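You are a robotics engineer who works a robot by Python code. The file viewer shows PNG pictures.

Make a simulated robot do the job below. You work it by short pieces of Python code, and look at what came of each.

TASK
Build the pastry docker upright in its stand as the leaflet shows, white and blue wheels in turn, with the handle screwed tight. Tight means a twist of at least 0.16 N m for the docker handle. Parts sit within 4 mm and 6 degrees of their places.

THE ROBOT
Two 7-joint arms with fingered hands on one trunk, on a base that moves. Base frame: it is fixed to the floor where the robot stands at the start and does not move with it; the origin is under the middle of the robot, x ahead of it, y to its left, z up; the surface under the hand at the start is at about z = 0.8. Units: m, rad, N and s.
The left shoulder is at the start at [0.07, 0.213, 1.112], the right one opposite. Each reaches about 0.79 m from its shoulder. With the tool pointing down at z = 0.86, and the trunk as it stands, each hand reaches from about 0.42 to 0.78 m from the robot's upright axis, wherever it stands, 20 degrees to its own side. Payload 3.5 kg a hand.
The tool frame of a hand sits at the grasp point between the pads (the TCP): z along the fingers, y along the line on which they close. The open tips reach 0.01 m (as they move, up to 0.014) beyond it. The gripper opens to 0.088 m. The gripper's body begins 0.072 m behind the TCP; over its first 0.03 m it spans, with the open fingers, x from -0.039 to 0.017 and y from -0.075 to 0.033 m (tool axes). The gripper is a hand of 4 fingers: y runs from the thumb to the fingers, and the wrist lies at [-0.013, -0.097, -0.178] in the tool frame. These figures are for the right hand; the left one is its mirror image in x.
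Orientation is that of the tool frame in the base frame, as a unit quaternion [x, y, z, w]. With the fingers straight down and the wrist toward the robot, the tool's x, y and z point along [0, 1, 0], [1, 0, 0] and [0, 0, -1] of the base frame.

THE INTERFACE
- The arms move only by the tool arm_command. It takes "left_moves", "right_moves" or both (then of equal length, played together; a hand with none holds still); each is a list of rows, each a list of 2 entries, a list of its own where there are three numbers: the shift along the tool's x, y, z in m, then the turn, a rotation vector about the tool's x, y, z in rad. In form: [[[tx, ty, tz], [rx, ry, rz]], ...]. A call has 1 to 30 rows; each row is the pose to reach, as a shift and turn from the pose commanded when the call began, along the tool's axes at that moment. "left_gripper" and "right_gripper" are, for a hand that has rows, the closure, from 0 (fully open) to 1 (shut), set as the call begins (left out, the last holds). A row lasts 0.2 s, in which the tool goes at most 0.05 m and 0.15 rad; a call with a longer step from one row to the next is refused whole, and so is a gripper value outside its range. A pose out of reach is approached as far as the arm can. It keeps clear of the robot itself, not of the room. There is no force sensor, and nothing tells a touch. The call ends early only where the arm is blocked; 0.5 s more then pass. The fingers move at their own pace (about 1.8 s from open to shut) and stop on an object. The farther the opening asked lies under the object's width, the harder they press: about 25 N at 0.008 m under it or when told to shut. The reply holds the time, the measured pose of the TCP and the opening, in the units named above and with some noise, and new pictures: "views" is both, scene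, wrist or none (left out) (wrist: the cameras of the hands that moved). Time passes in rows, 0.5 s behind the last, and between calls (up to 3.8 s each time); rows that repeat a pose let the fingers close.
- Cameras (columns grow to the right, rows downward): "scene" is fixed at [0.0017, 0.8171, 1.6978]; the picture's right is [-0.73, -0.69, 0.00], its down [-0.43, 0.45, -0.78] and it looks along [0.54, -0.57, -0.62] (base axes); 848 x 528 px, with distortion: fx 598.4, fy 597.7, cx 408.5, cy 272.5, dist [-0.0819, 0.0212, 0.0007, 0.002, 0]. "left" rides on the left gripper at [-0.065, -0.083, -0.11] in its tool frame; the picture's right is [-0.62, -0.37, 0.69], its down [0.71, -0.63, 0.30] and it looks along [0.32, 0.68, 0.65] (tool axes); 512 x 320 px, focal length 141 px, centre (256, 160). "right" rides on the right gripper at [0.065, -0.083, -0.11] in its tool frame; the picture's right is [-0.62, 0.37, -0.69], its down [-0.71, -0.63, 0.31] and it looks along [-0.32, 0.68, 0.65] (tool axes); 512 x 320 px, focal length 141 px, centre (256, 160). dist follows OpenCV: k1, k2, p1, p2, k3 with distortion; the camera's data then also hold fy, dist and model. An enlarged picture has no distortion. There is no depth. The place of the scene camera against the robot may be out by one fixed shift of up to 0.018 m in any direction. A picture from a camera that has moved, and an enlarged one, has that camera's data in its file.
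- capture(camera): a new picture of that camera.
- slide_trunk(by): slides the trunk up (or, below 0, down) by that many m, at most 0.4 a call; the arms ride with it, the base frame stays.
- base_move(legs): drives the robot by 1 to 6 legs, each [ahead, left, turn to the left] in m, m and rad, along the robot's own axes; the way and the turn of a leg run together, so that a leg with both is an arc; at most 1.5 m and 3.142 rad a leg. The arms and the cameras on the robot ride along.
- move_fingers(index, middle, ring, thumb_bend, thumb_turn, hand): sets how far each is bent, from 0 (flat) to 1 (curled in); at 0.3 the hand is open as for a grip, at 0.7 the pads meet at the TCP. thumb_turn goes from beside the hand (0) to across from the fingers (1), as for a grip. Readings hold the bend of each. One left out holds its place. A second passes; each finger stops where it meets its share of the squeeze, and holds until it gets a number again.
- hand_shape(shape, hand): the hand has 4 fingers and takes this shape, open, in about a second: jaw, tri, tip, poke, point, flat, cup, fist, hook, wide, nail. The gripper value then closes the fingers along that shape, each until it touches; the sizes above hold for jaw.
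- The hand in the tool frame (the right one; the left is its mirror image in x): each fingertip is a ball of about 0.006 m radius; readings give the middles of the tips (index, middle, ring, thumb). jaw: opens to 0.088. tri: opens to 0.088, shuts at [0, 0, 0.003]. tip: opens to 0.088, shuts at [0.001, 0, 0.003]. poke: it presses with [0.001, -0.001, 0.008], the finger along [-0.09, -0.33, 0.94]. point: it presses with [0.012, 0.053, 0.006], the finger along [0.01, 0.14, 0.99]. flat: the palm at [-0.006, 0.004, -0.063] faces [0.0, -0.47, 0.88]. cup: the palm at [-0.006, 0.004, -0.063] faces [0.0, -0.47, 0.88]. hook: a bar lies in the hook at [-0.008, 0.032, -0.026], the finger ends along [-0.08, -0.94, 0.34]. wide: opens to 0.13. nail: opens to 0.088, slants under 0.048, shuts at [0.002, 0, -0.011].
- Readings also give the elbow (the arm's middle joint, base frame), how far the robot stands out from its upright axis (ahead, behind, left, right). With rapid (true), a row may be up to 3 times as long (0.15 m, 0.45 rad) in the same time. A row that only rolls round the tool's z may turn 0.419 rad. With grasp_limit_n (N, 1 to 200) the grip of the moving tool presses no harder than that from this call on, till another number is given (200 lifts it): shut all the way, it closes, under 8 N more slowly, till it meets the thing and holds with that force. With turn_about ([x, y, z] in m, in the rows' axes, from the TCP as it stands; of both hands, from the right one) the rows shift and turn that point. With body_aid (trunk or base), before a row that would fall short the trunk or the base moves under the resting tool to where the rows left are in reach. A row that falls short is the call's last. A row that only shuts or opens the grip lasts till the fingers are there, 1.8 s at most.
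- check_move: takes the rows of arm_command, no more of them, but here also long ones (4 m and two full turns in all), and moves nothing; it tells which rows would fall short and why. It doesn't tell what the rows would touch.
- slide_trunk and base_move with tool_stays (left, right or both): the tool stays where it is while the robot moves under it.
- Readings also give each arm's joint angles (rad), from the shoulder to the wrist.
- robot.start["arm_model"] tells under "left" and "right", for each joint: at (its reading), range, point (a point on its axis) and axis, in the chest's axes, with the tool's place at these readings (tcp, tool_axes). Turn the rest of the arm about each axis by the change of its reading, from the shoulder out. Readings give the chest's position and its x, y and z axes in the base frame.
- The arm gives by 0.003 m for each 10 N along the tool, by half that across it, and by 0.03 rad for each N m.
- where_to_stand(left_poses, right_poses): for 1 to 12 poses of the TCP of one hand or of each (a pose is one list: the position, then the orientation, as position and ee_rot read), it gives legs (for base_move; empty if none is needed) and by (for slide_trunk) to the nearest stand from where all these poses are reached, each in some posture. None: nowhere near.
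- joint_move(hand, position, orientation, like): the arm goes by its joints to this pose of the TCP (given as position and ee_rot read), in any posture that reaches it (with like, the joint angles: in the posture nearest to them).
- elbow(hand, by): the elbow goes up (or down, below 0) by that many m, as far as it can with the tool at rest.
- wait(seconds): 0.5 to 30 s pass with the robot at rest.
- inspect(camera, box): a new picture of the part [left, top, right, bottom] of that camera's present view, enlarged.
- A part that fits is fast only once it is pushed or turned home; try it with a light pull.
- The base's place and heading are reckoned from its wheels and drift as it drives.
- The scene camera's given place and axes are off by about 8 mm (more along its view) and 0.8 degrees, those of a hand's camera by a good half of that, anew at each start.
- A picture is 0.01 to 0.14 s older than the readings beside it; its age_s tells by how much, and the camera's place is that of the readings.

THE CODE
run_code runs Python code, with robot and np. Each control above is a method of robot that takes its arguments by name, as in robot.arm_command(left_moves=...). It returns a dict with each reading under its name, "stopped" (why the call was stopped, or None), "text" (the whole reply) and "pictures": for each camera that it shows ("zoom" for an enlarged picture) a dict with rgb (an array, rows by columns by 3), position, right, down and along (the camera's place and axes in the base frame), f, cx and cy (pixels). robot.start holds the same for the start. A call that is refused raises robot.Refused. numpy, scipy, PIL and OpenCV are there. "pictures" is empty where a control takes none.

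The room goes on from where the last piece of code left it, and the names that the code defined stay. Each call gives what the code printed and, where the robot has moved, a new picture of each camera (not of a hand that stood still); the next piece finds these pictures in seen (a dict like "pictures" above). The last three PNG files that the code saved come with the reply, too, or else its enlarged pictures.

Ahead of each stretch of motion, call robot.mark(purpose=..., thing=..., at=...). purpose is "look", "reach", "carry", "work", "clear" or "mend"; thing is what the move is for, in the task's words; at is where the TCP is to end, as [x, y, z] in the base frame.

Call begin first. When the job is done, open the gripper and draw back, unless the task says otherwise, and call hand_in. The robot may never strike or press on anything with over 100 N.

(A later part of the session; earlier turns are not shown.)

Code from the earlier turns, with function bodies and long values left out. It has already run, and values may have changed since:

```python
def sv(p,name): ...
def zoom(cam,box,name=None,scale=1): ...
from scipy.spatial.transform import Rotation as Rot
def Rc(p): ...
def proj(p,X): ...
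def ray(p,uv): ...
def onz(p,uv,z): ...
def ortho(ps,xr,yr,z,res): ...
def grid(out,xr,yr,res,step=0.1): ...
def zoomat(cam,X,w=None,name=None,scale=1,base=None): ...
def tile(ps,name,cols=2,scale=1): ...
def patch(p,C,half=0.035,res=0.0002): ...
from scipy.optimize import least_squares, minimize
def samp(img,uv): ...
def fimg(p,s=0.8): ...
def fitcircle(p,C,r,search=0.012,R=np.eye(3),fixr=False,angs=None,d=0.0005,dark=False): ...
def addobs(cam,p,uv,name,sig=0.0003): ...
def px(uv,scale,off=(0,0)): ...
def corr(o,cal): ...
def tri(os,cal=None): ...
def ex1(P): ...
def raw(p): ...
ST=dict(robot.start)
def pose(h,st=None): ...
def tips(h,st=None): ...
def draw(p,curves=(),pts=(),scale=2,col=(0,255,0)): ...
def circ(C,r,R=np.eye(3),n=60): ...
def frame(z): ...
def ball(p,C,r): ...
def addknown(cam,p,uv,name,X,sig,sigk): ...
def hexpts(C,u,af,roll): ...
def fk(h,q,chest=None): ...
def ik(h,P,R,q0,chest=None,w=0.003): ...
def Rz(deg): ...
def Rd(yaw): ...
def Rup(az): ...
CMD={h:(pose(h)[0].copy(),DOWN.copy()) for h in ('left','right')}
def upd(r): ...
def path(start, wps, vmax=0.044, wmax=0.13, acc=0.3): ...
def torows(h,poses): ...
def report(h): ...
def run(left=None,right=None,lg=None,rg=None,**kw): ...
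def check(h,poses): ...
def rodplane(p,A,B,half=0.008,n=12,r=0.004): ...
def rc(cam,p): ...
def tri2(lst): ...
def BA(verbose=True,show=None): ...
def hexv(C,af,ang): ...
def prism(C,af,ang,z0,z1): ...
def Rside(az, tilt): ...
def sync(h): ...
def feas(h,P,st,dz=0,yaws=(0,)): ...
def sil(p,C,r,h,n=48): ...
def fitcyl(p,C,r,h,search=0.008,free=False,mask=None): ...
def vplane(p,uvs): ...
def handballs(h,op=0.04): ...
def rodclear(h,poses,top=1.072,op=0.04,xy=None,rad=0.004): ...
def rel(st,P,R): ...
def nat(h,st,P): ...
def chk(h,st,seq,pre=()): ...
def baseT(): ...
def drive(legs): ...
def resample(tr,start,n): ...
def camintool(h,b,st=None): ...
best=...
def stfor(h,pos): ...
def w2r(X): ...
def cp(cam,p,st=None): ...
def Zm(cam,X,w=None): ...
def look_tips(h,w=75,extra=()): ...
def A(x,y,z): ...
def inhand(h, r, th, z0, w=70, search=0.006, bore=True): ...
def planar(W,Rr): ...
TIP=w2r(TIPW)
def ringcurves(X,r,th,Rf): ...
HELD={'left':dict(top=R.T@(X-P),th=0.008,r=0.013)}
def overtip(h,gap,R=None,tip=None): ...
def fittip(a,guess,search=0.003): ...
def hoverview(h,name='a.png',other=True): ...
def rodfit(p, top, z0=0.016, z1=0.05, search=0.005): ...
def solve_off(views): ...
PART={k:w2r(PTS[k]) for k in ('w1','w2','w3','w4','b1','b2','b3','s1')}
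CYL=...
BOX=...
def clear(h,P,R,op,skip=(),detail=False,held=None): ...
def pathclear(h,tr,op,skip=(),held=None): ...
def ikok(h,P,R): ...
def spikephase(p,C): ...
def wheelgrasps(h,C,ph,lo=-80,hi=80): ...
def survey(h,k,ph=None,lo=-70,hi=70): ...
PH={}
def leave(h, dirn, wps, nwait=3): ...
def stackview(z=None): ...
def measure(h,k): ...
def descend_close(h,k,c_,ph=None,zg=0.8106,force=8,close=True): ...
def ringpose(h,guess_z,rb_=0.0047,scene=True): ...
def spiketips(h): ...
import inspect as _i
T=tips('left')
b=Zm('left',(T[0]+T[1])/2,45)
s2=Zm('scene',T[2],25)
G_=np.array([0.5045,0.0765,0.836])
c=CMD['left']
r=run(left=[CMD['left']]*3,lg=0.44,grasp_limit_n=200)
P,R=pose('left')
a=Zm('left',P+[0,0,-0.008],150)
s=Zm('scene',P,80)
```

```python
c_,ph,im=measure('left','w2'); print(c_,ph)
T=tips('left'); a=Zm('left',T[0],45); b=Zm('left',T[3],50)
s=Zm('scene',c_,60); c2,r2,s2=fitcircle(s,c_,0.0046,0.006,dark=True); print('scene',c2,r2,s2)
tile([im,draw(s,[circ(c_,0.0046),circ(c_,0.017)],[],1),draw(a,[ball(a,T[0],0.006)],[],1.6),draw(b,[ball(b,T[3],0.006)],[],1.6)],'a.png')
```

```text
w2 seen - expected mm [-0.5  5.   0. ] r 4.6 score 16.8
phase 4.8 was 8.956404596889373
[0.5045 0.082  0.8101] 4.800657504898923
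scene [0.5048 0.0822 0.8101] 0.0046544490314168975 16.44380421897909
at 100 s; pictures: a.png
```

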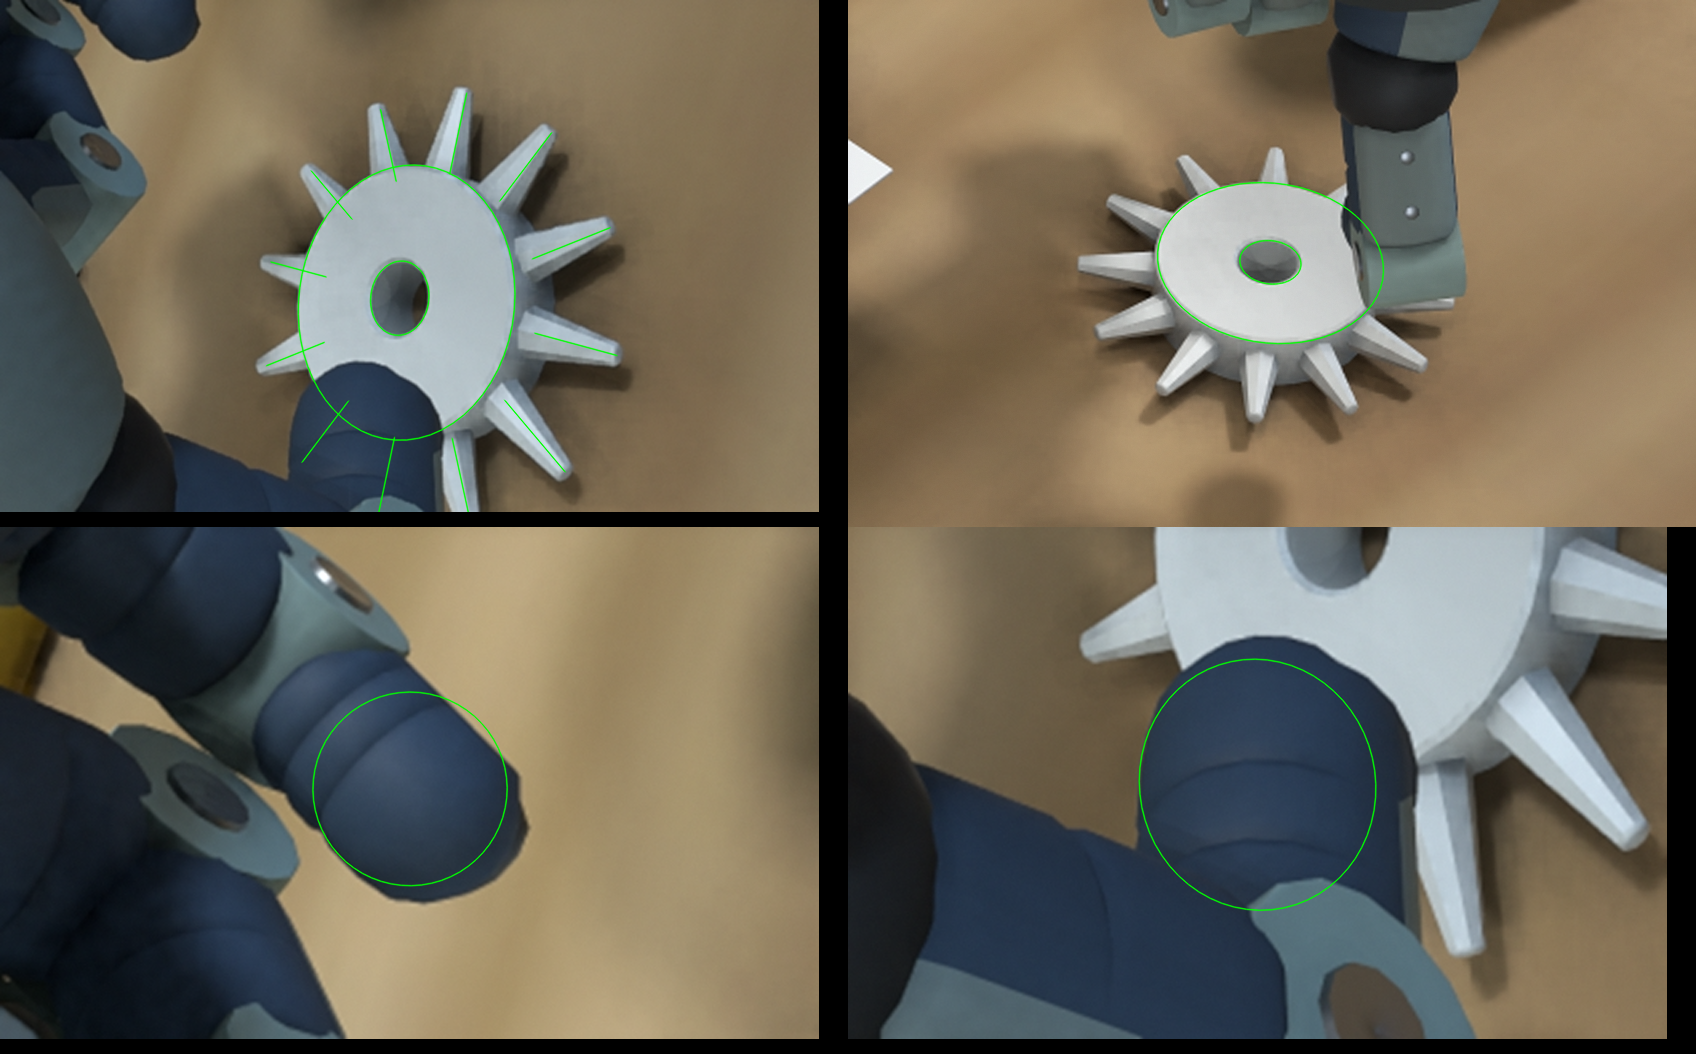

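```python
PART['w2']=np.array([0.5046,0.0821,0.8101]); PH['w2']=4.8
robot.mark(purpose='reach',thing='white wheel',at=[0.5046,0.0821,0.796])
c=CMD['left']; R=Rd(-40.2)
G_=np.array([0.5046,0.0821,0.806])
run(left=path(c,[dict(p=G_+[0,0,0.012],R=R,v=0.014,r=0.005),dict(p=G_,v=0.008)]),lg=0.42)
def nailview(h,zt=0.8101,w=110):
    P,R=pose(h); T=tips(h); M=(T[0]+T[3])/2
    a=Zm(h,[M[0],M[1],zt],w); c1,_,sc=fitcircle(a,np.array([M[0],M[1],zt]),0.0046,0.008,dark=True); ph=spikephase(a,c1)[0]
    yaw=np.degrees(np.arctan2(*(T[0]-T[3])[[1,0]]))
    print('wheel centre - middle of tips (tool mm)',np.round(R.T@(c1-M)*1e3,1),'score',round(sc,1),'gap - pinch line deg',round((ph+15-yaw+15)%30-15,1),'tips z',np.round(T[[0,3],2],4))
    s=Zm('scene',c1,60)
    cur=[[c1+Rz(ph+30*i)@[r,0,-0.005] for r in(0.017,0.028)] for i in range(12)]
    return c1,ph,[draw(a,cur+[ball(a,t,0.006) for t in T[[0,3]]],[],1.6),s]
c1,ph,ims=nailview('left'); tile(ims,'a.png')
```

```text
left t 101.3 pos [0.5032 0.081  0.8068] err mm [-1.4 -1.1  0.8] rot mrad [ 5.6  7.  -4.5] w 0.05 chest z 1.1611
  q [2.035, 0.695, 0.223, 1.998, -0.119, 0.222, -1.311] tips [[0.0002, 0.0308, -0.0092], [0.0068, -0.0033, -0.0397], [0.0209, -0.0064, -0.0453], [0.0003, -0.0322, -0.0101]]
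wheel centre - middle of tips (tool mm) [3.  0.7 6.3] score 14.8 gap - pinch line deg -0.2 tips z [0.8157 0.8172]
at 101 s; pictures: scene, left, a.png
```

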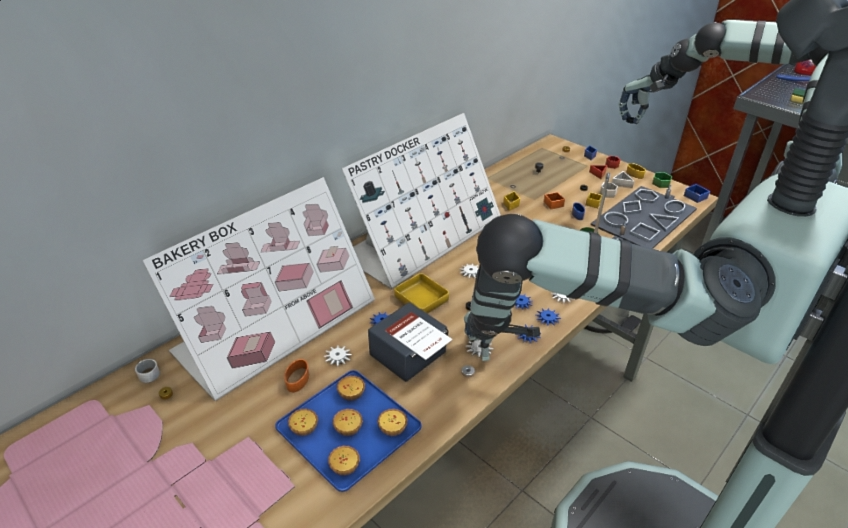

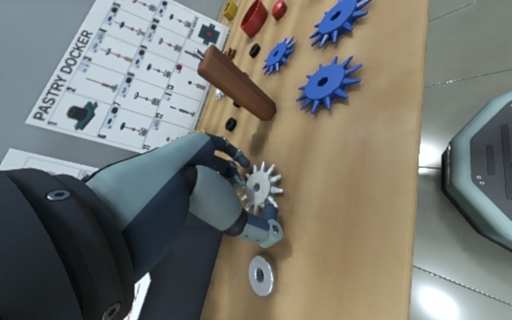

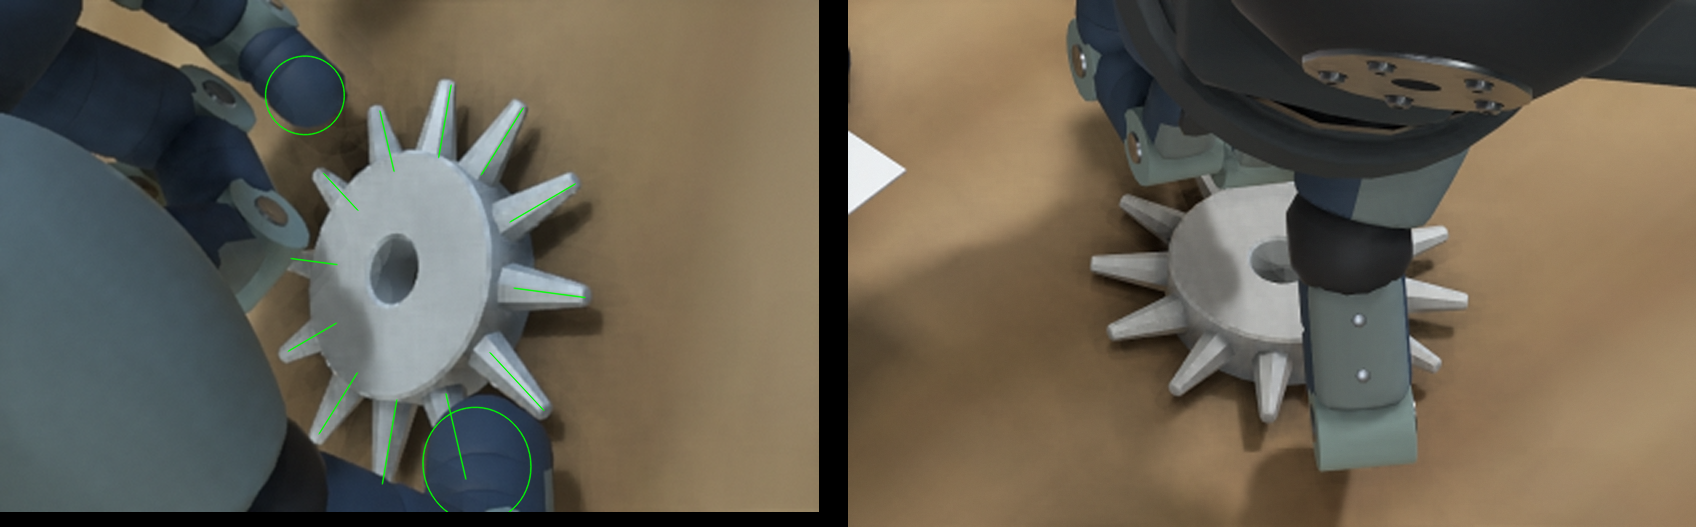

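```python
c=CMD['left']; G_=c[0]+c[1]@[0.0030,0.0007,0]
run(left=[(np.array([G_[0],G_[1],z]),c[1]) for z in (0.8045,0.801,0.7975,0.795)])
c1,ph,ims=nailview('left'); tile(ims,'a.png')
```

```text
left t 102.5 pos [0.5055 0.0827 0.7973] err mm [-1.6 -1.2  2.3] rot mrad [ 4.5 -0.1 -4.5] w 0.0499 chest z 1.1611
  q [1.998, 0.689, 0.229, 1.965, -0.138, 0.216, -1.319] tips [[-0.0002, 0.031, -0.01], [0.0068, -0.0033, -0.0397], [0.0209, -0.0064, -0.0453], [-0.0005, -0.0316, -0.0098]]
wheel centre - middle of tips (tool mm) [-0.3 -1.8 -2.9] score 13.7 gap - pinch line deg 0.6 tips z [0.8072 0.8072]
at 103 s; pictures: scene, left, a.png
```

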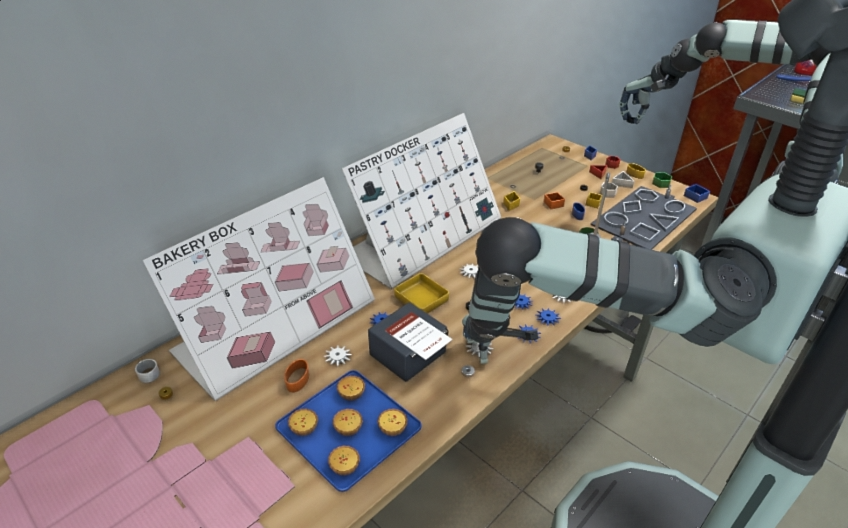

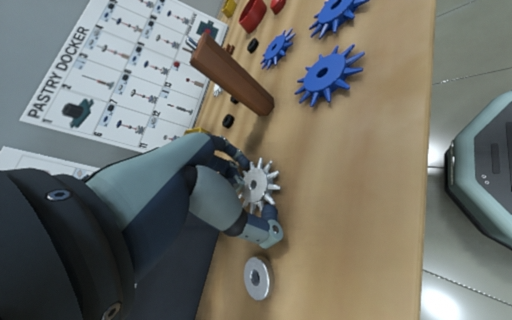

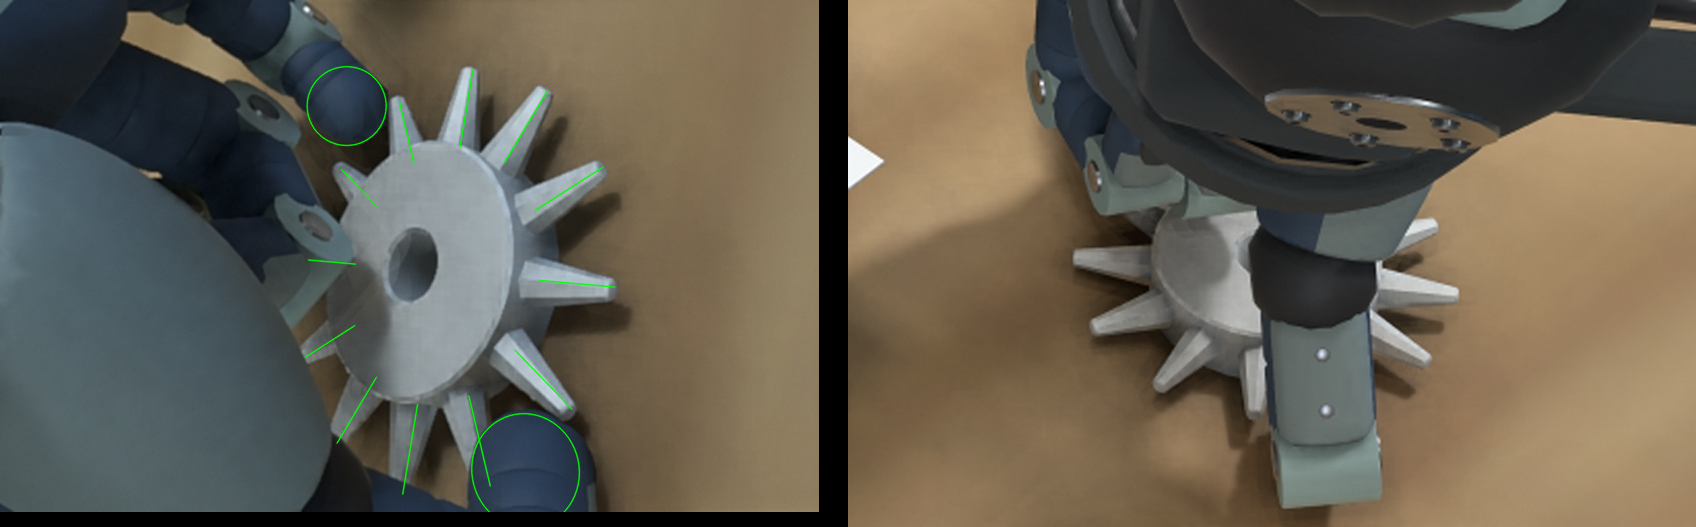

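```python
r=run(left=[CMD['left']]*5,lg=1.0,grasp_limit_n=5)
c1,ph,ims=nailview('left'); tile(ims,'a.png')
```

```text
left t 104.0 pos [0.5069 0.0819 0.7947] err mm [-0.2 -2.  -0.3] rot mrad [ 4.5 -0.1 -4.5] w 0.0369 chest z 1.161
  q [1.995, 0.689, 0.23, 1.963, -0.141, 0.22, -1.321] tips [[-0.0006, 0.0229, -0.0096], [0.0068, -0.0033, -0.0397], [0.0209, -0.0064, -0.0453], [-0.0007, -0.0271, -0.0102]]
wheel centre - middle of tips (tool mm) [-2.  -0.4 -5.5] score 14.1 gap - pinch line deg -1.3 tips z [0.8042 0.805 ]
at 104 s; pictures: scene, left, a.png
```

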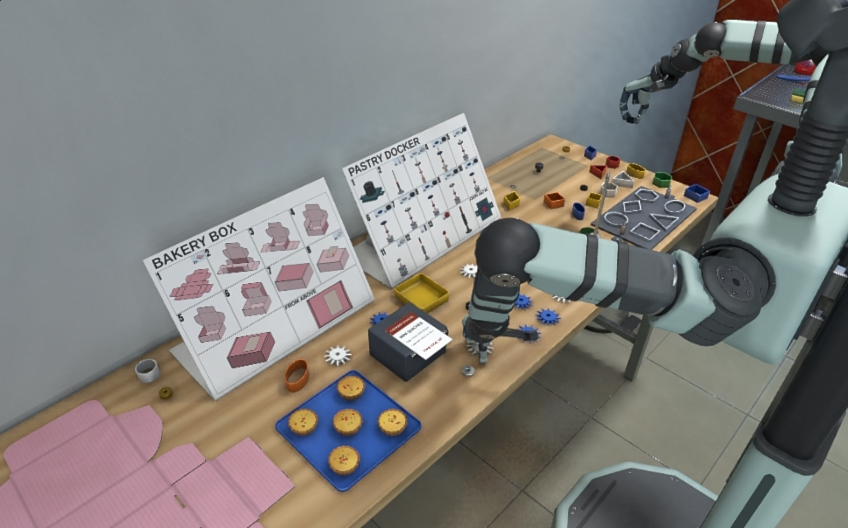

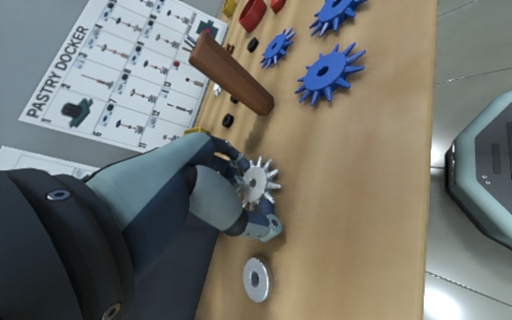

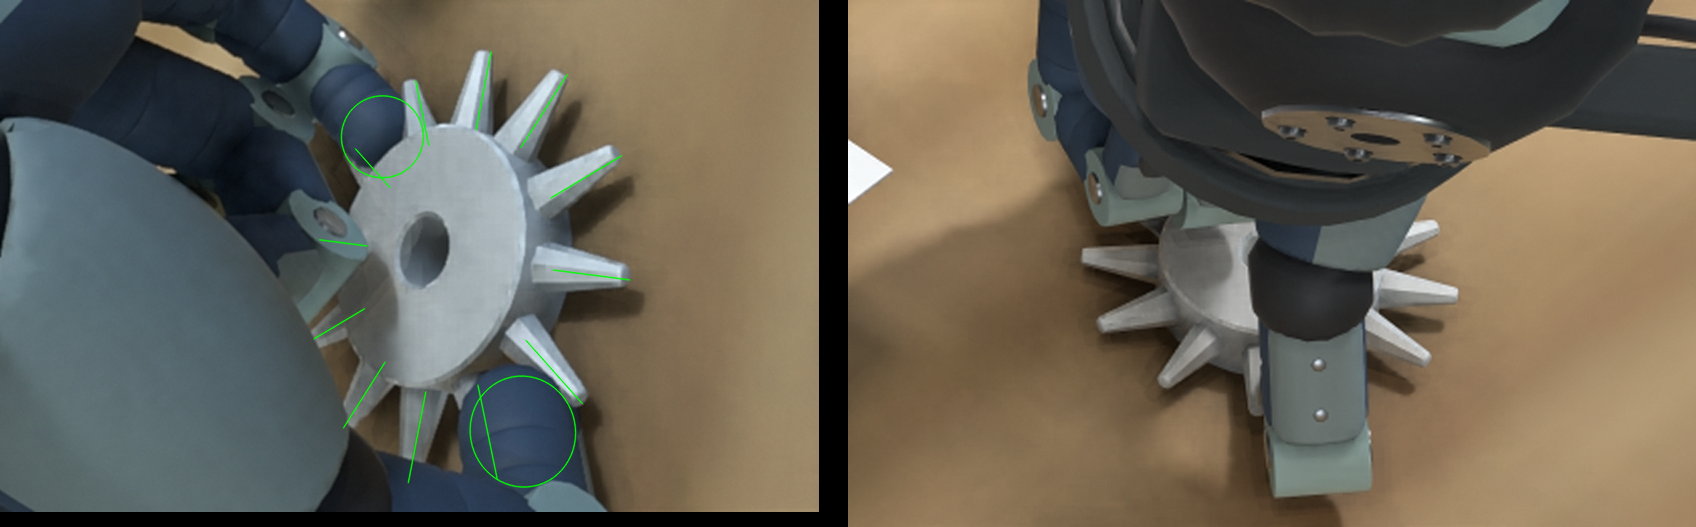

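```python
robot.mark(purpose='carry',thing='white wheel',at=[0.506,0.083,0.83])
c=CMD['left']
r=run(left=[(c[0]+[0,0,z],c[1]) for z in (0.003,0.009,0.017,0.025,0.033)])
P,R=pose('left')
a=Zm('left',P+[0,0,0.01],110); s=Zm('scene',P+[0,0,0.01],70)
tile([draw(a,[ball(a,t,0.006) for t in tips('left')[[0,3]]],[],1.6),s],'a.png')
```

```text
left t 105.7 pos [0.5052 0.0831 0.8256] err mm [-1.9 -0.8 -2.4] rot mrad [ 7.3  3.4 -4.5] w 0.0298 chest z 1.161
  q [2.121, 0.7, 0.202, 2.03, -0.086, 0.192, -1.285] tips [[-0.0022, 0.0157, -0.0081], [0.0068, -0.0033, -0.0397], [0.0209, -0.0064, -0.0453], [-0.0003, -0.0299, -0.0105]]
at 106 s; pictures: scene, left, a.png
```

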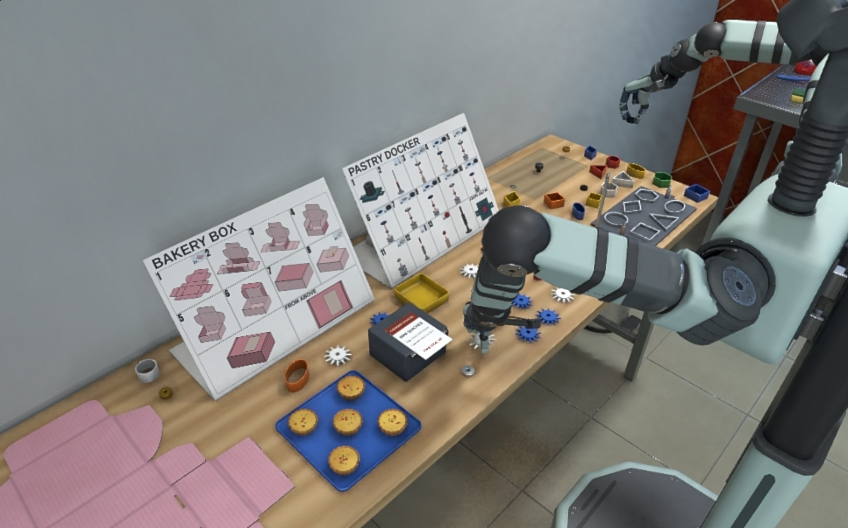

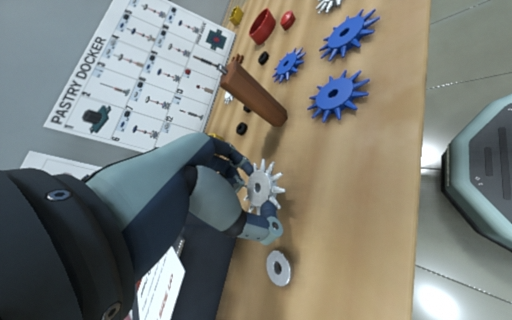

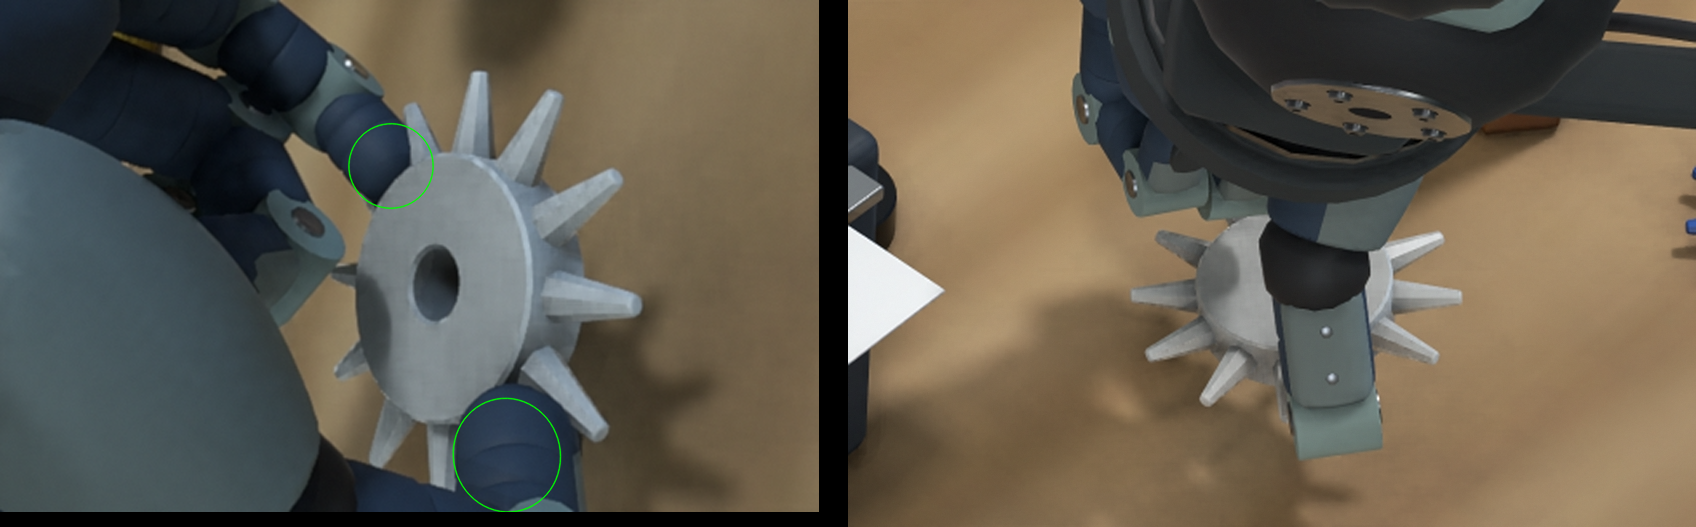

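```python
from scipy.optimize import least_squares
def wheelcurves(X,Rw):
    # X: centre of the top face; Rw: wheel axes (z up, x along a spike)
    cur=[circ3(X,Rw,0.0046),circ3(X,Rw,0.017),circ3(X-0.010*Rw[:,2],Rw,0.017)]
    for i in range(12):
        e=Rw@Rz(30*i)[:,0]; cur.append([X-0.005*Rw[:,2]+r*e for r in (0.017,0.028)])
    return cur
def circ3(X,Rw,r,n=73):
    a=np.linspace(0,2*np.pi,n); return X+r*np.stack([np.cos(a),np.sin(a),0*a],-1)@Rw.T
def wheeledges(p,X,Rw):
    o=p['position']; n=Rw[:,2]; I=[];O=[];Wt=[]; d=0.0004
    a=np.linspace(0,2*np.pi,48,endpoint=False); e=np.stack([np.cos(a),np.sin(a),0*a],-1)@Rw.T
    for r,wt in ((0.0046,1.0),(0.0168,1.0)):
        I.append(X+(r-d)*e); O.append(X+(r+d)*e); Wt.append(np.full(len(e),wt))
    a=np.radians(30*np.arange(12)); e=np.stack([np.cos(a),np.sin(a),0*a],-1)@Rw.T; M=X-0.005*n
    for r in (0.021,0.023,0.025,0.027):
        c=M+r*e; v=c-o; w=np.cross(v,e); w/=np.linalg.norm(w,axis=1)[:,None]; hw=0.0029-(r-0.017)/0.011*0.0018
        for sg in (1,-1): I.append(c+sg*(hw-d)*w); O.append(c+sg*(hw+d)*w); Wt.append(np.full(12,0.7))
    I.append(M+0.0272*e); O.append(M+0.029*e); Wt.append(np.full(12,2.0))
    return np.vstack(I),np.vstack(O),np.concatenate(Wt)
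def wheelfit(pics,X0,R0,spread=(0.003,10),n=40,seed=0):
    rng=np.random.default_rng(seed)
    def mk(v): return X0+v[:3]*1e-3, Rot.from_rotvec(np.radians(v[3:]*2.5)).as_matrix()@R0
    def sc(v,imgs,k):
        X,Rw=mk(v); s=0
        for p,img in zip(pics,imgs):
            I,O,Wt=wheeledges(p,X,Rw); m=(I+O)/2; I=m+(I-m)*k; O=m+(O-m)*k
            s+=(Wt*np.sqrt(np.linalg.norm(samp(img,proj(p,I))-samp(img,proj(p,O)),axis=-1))).sum()/Wt.sum()
        return -s/len(pics)
    im2=[fimg(p,3.0) for p in pics]; im1=[fimg(p,1.0) for p in pics]; res=[]
    st=[np.zeros(6)]+[np.r_[rng.normal(0,spread[0]*1e3*0.6,3),rng.normal(0,spread[1]/2.5*0.6,2),rng.uniform(-6,6)] for _ in range(n*12)]
    st=sorted(st,key=lambda v:sc(v,im2,2.5))[:n//4]+[np.zeros(6)]
    for v in st:
        s=minimize(sc,v,args=(im2,2.0),method='Nelder-Mead',options=dict(initial_simplex=np.vstack([v,v+1.0*np.eye(6)]),xatol=0.05,fatol=1e-3,maxfev=300)); res.append((s.fun,s.x))
    res.sort(key=lambda x:x[0]); out=[]
    for f,v in res[:3]:
        s=minimize(sc,v,args=(im1,1.0),method='Nelder-Mead',options=dict(initial_simplex=np.vstack([v,v+0.4*np.eye(6)]),xatol=0.01,fatol=1e-4,maxfev=700)); out.append((s.fun,s.x))
    out.sort(key=lambda x:x[0]); X,Rw=mk(out[0][1]); return X,Rw,[round(-o[0],2) for o in out]
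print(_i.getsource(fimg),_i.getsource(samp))
import time; t0=time.time()
P,R=pose('left'); T=tips('left'); M=(T[0]+T[3])/2
X0=M+[0,0,0.006]; R0=Rot.from_rotvec(R[:,0]*-0.2).as_matrix()@Rz(4.8)
print(R.T@R0[:,2])
R0b=Rot.from_rotvec(R[:,0]*0.2).as_matrix()@Rz(4.8); print(R.T@R0b[:,2])
for Ri in (R0,R0b):
    X,Rw,sc_=wheelfit([a,s],X0,Ri); print(np.round(R.T@(X-P)*1e3,1),np.round(R.T@Rw[:,2],3),sc_,time.time()-t0)
    if Ri is R0 or sc_[0]>best[2][0]: best=(X,Rw,sc_)
X,Rw,_=best
tile([draw(a,wheelcurves(X,Rw),[],1.6),draw(s,wheelcurves(X,Rw),[],1)],'a.png')
```

```text
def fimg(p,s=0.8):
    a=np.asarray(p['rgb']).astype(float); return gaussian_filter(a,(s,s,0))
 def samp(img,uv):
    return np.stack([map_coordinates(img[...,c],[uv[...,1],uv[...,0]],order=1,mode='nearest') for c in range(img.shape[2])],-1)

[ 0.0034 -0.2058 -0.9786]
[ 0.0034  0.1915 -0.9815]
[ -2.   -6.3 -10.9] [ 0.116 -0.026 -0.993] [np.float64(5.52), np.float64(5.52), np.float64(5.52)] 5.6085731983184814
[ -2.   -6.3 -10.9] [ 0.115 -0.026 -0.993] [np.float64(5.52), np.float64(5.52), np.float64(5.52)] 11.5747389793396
at 106 s; pictures: a.png
```

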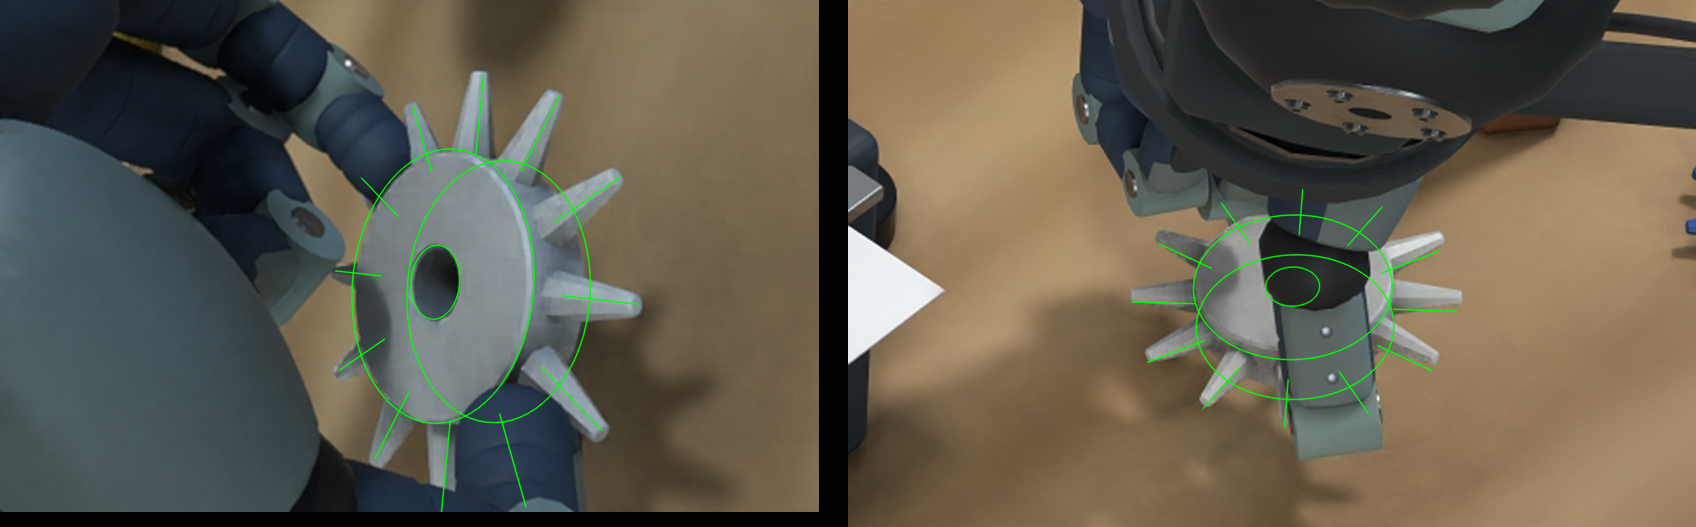

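```python
def inhand(h,g=None,w=110,n=24,both=False,k=None):
    P,R=pose(h); H=HELD.get(h) if g is None else g
    X0=P+R@H['top']; R0=R@H['Rw']; a=Zm(h,X0,w)
    X,Rw,sc_=wheelfit([a],X0,R0,(0.002,6),n); top=R.T@(X-P); Rt=R.T@Rw
    print(h,'top in tool mm',np.round(top*1e3,1),'axis',np.round(Rt[:,2],3),'score',sc_)
    HELD[h]=dict(top=top,Rw=Rt,th=0.010,r=0.017)
    return a,X,Rw
P,R=pose('left')
a1,X1,Rw1=inhand('left',dict(top=R.T@(X-P),Rw=R.T@Rw))
Xs,Rs_,sc_=wheelfit([s],X1,Rw1,(0.002,4),16); print('scene only',np.round(R.T@(Xs-P)*1e3,1),np.round(R.T@Rs_[:,2],3),sc_)
c=CMD['left']
robot.mark(purpose='carry',thing='white wheel',at=(c[0]+[0,0,0.03]).tolist())
run(left=path(c,[dict(p=c[0]+[0,0,0.03],v=0.008)]))
a2,X2,Rw2=inhand('left')
tile([draw(a1,wheelcurves(X1,Rw1),[],1.6),draw(a2,wheelcurves(X2,Rw2),[],1.6)],'a.png')
```

```text
left top in tool mm [ -1.8  -6.3 -10.7] axis [ 0.128 -0.032 -0.991] score [np.float64(7.87), np.float64(7.87), np.float64(7.87)]
scene only [  2.9 -23.5 -30.4] [ 0.155 -0.024 -0.988] [np.float64(4.88), np.float64(4.86), np.float64(4.85)]
left t 107.1 pos [0.5047 0.0826 0.8577] err mm [-2.4 -1.3 -0.3] rot mrad [ 8.1  1.6 -4.5] w 0.0272 chest z 1.1603
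  q [2.239, 0.723, 0.199, 2.084, -0.01, 0.154, -1.251] tips [[-0.0031, 0.0128, -0.0073], [0.007, -0.0033, -0.0423], [0.0211, -0.0064, -0.0471], [-0.0015, -0.03, -0.0088]]
left top in tool mm [-1.8 -8.8 -8.6] axis [ 0.081 -0.022 -0.996] score [np.float64(7.68), np.float64(7.68), np.float64(7.68)]
at 107 s; pictures: scene, left, a.png
```

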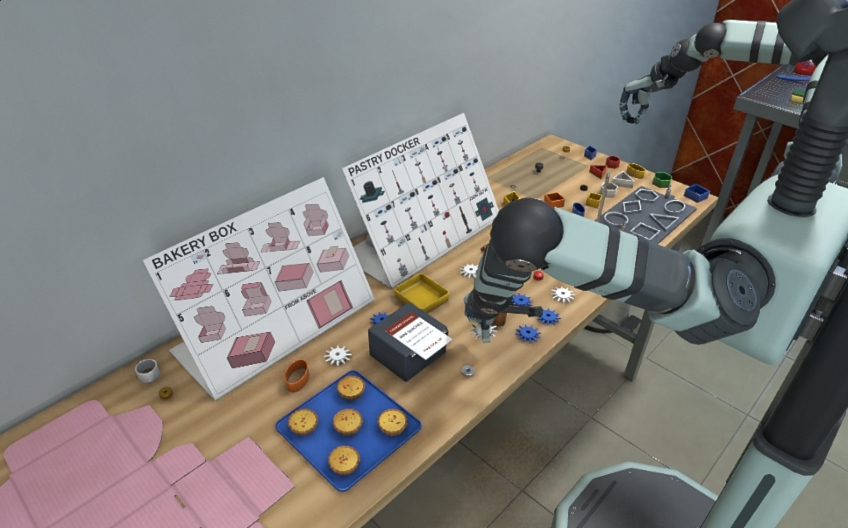

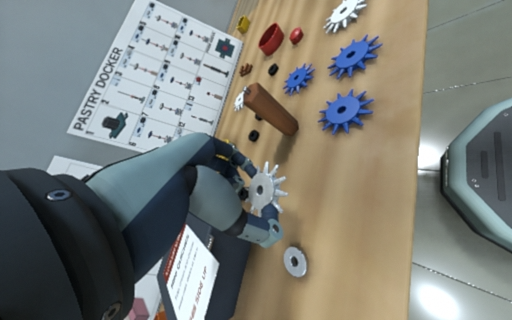

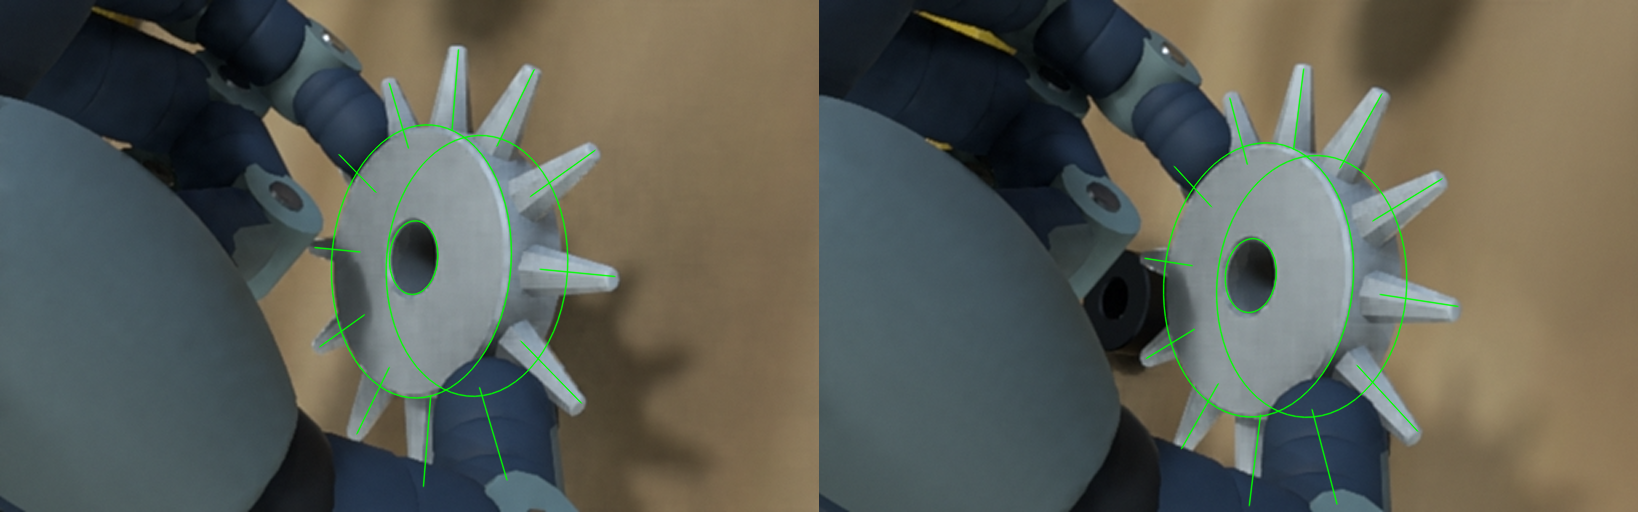

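```python
r=robot.wait(seconds=1.5); upd(r); report('left')
a3,X3,Rw3=inhand('left')
tile([draw(a2,wheelcurves(X2,Rw2),[],1.6),draw(a3,wheelcurves(X3,Rw3),[],1.6)],'a.png')
```

```text
left t 108.6 pos [0.5048 0.0825 0.8575] err mm [-2.3 -1.4 -0.5] rot mrad [ 8.1  1.6 -4.5] w 0.0289 chest z 1.1603
  q [2.238, 0.723, 0.201, 2.084, -0.012, 0.154, -1.251] tips [[-0.0023, 0.0135, -0.0068], [0.0069, -0.003, -0.0456], [0.0205, -0.0043, -0.0516], [-0.0015, -0.03, -0.0088]]
left top in tool mm [-1.8 -7.9 -8.5] axis [ 0.023 -0.016 -1.   ] score [np.float64(7.61), np.float64(7.61), np.float64(7.61)]
at 109 s; pictures: scene, a.png
```

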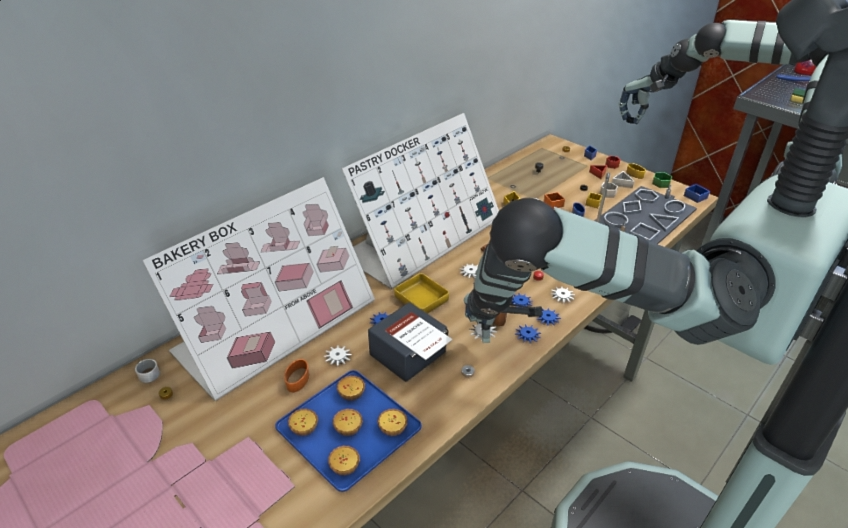

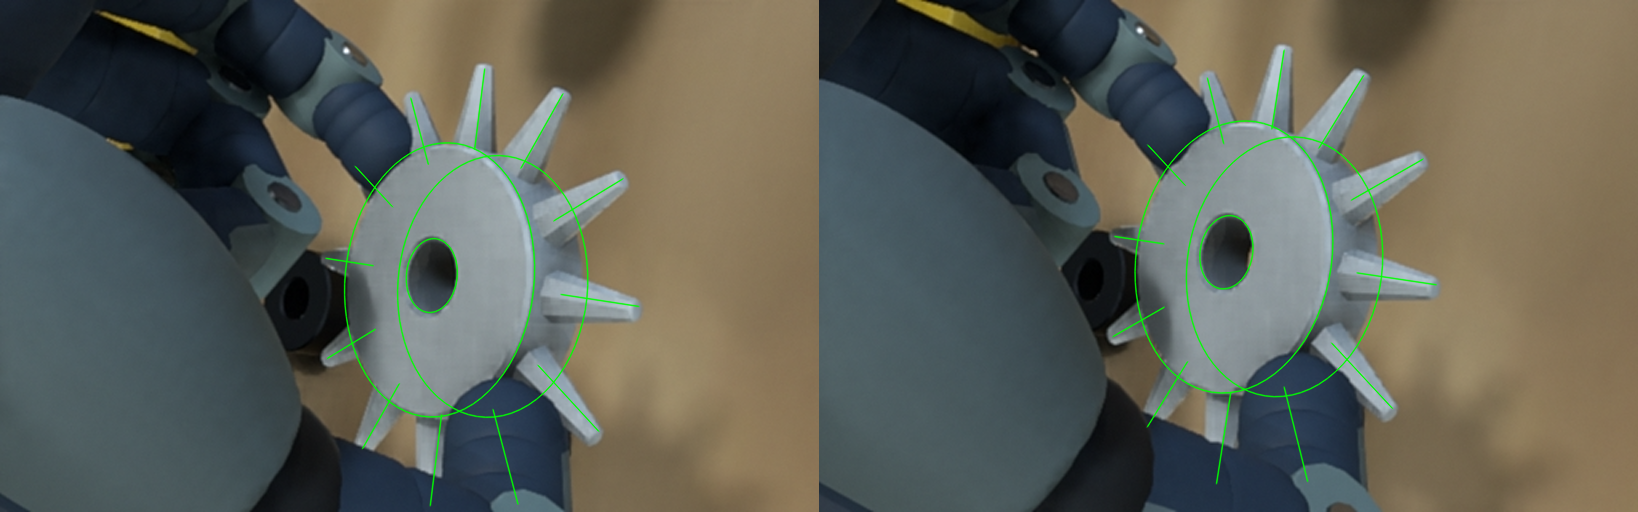

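```python
del PART['w2']
def checkrows(h,tr):
    idx=np.unique(np.linspace(0,len(tr)-1,min(len(tr),12)).astype(int))
    r=robot.check_move(**{h+'_moves':torows(h,[tr[i] for i in idx])}); return r['text']
sync('left'); c=CMD['left']
R=Rd(-45); G_=overtip('left',0.016,R); print(G_)
tr=path(c,[dict(p=[0.503,0.06,0.98],v=0.03,r=0.06),dict(p=[0.49,-0.12,G_[2]+0.025],R=R,v=0.036,r=0.08),dict(p=G_+[0,0,0.012],v=0.034,r=0.015),dict(p=G_,v=0.012)],acc=0.2)
print(len(tr),pathclear('left',tr,0.03,held=0.03)); print(checkrows('left',tr))
```

```text
[ 0.4842 -0.3117  1.0884]
20 ((np.float64(10.8), 'rod'), 19)
every row is in reach
left fingertips at the last pose, as now bent (base frame): [[0.492, -0.322, 1.095], [0.487, -0.304, 1.134], [0.496, -0.293, 1.14], [0.462, -0.29, 1.097]]
at 109 s; pictures: scene
```

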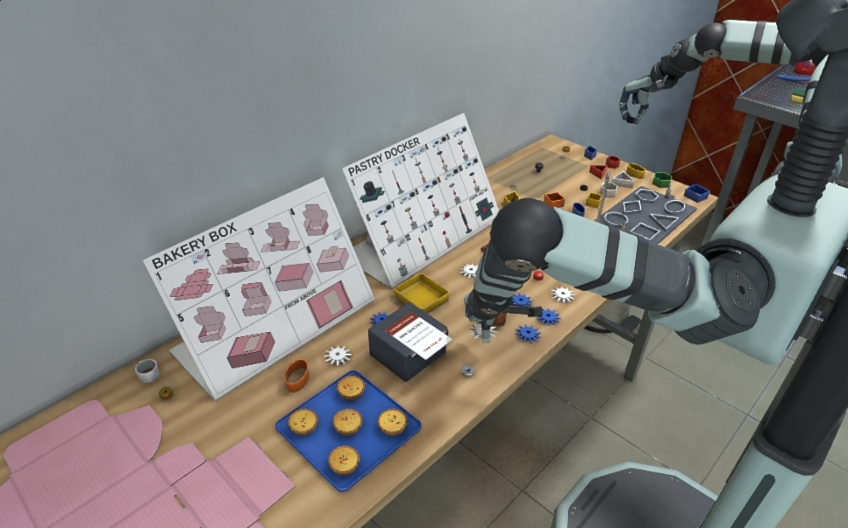

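```python
robot.mark(purpose='carry',thing='white wheel',at=G_.tolist())
run(left=tr)
a,X,Rw=inhand('left')
P,R=pose('left'); B=X-0.010*Rw[:,2]; print('bore bottom - tip',np.round((B-TIP)*1e3,1),'axis',np.round(Rw[:,2],3))
a2=Zm('left',TIP,110); s=Zm('scene',TIP+[0,0,0.01],60); s2,_=stackview(); a3=Zm('left',[TIP[0],TIP[1],0.92],90)
rodc=[circ(TIP,0.003),[TIP,TIP-[0,0,0.06]]]
tile([draw(a2,wheelcurves(X,Rw)+rodc,[],1.6),draw(s,wheelcurves(X,Rw)+rodc,[],1),draw(a3,[],[],1.6),s2],'a.png')
```

```text
left t 113.6 pos [ 0.4853 -0.3114  1.0887] err mm [1.1 0.3 0.3] rot mrad [ 2.9  3.4 -1.4] w 0.0281 chest z 1.1624
  q [2.613, -0.26, 0.925, 1.588, 0.321, -0.34, -0.164] tips [[-0.0023, 0.0135, -0.0068], [0.0069, -0.003, -0.0456], [0.0217, -0.0045, -0.0526], [-0.0015, -0.03, -0.0088]]
left top in tool mm [-0.8 -7.5 -8. ] axis [ 0.028 -0.032 -0.999] score [np.float64(8.61), np.float64(8.61), np.float64(8.61)]
bore bottom - tip [ 2.1  0.2 15.8] axis [0.    0.04  0.999]
at 114 s; pictures: scene, left, a.png
```

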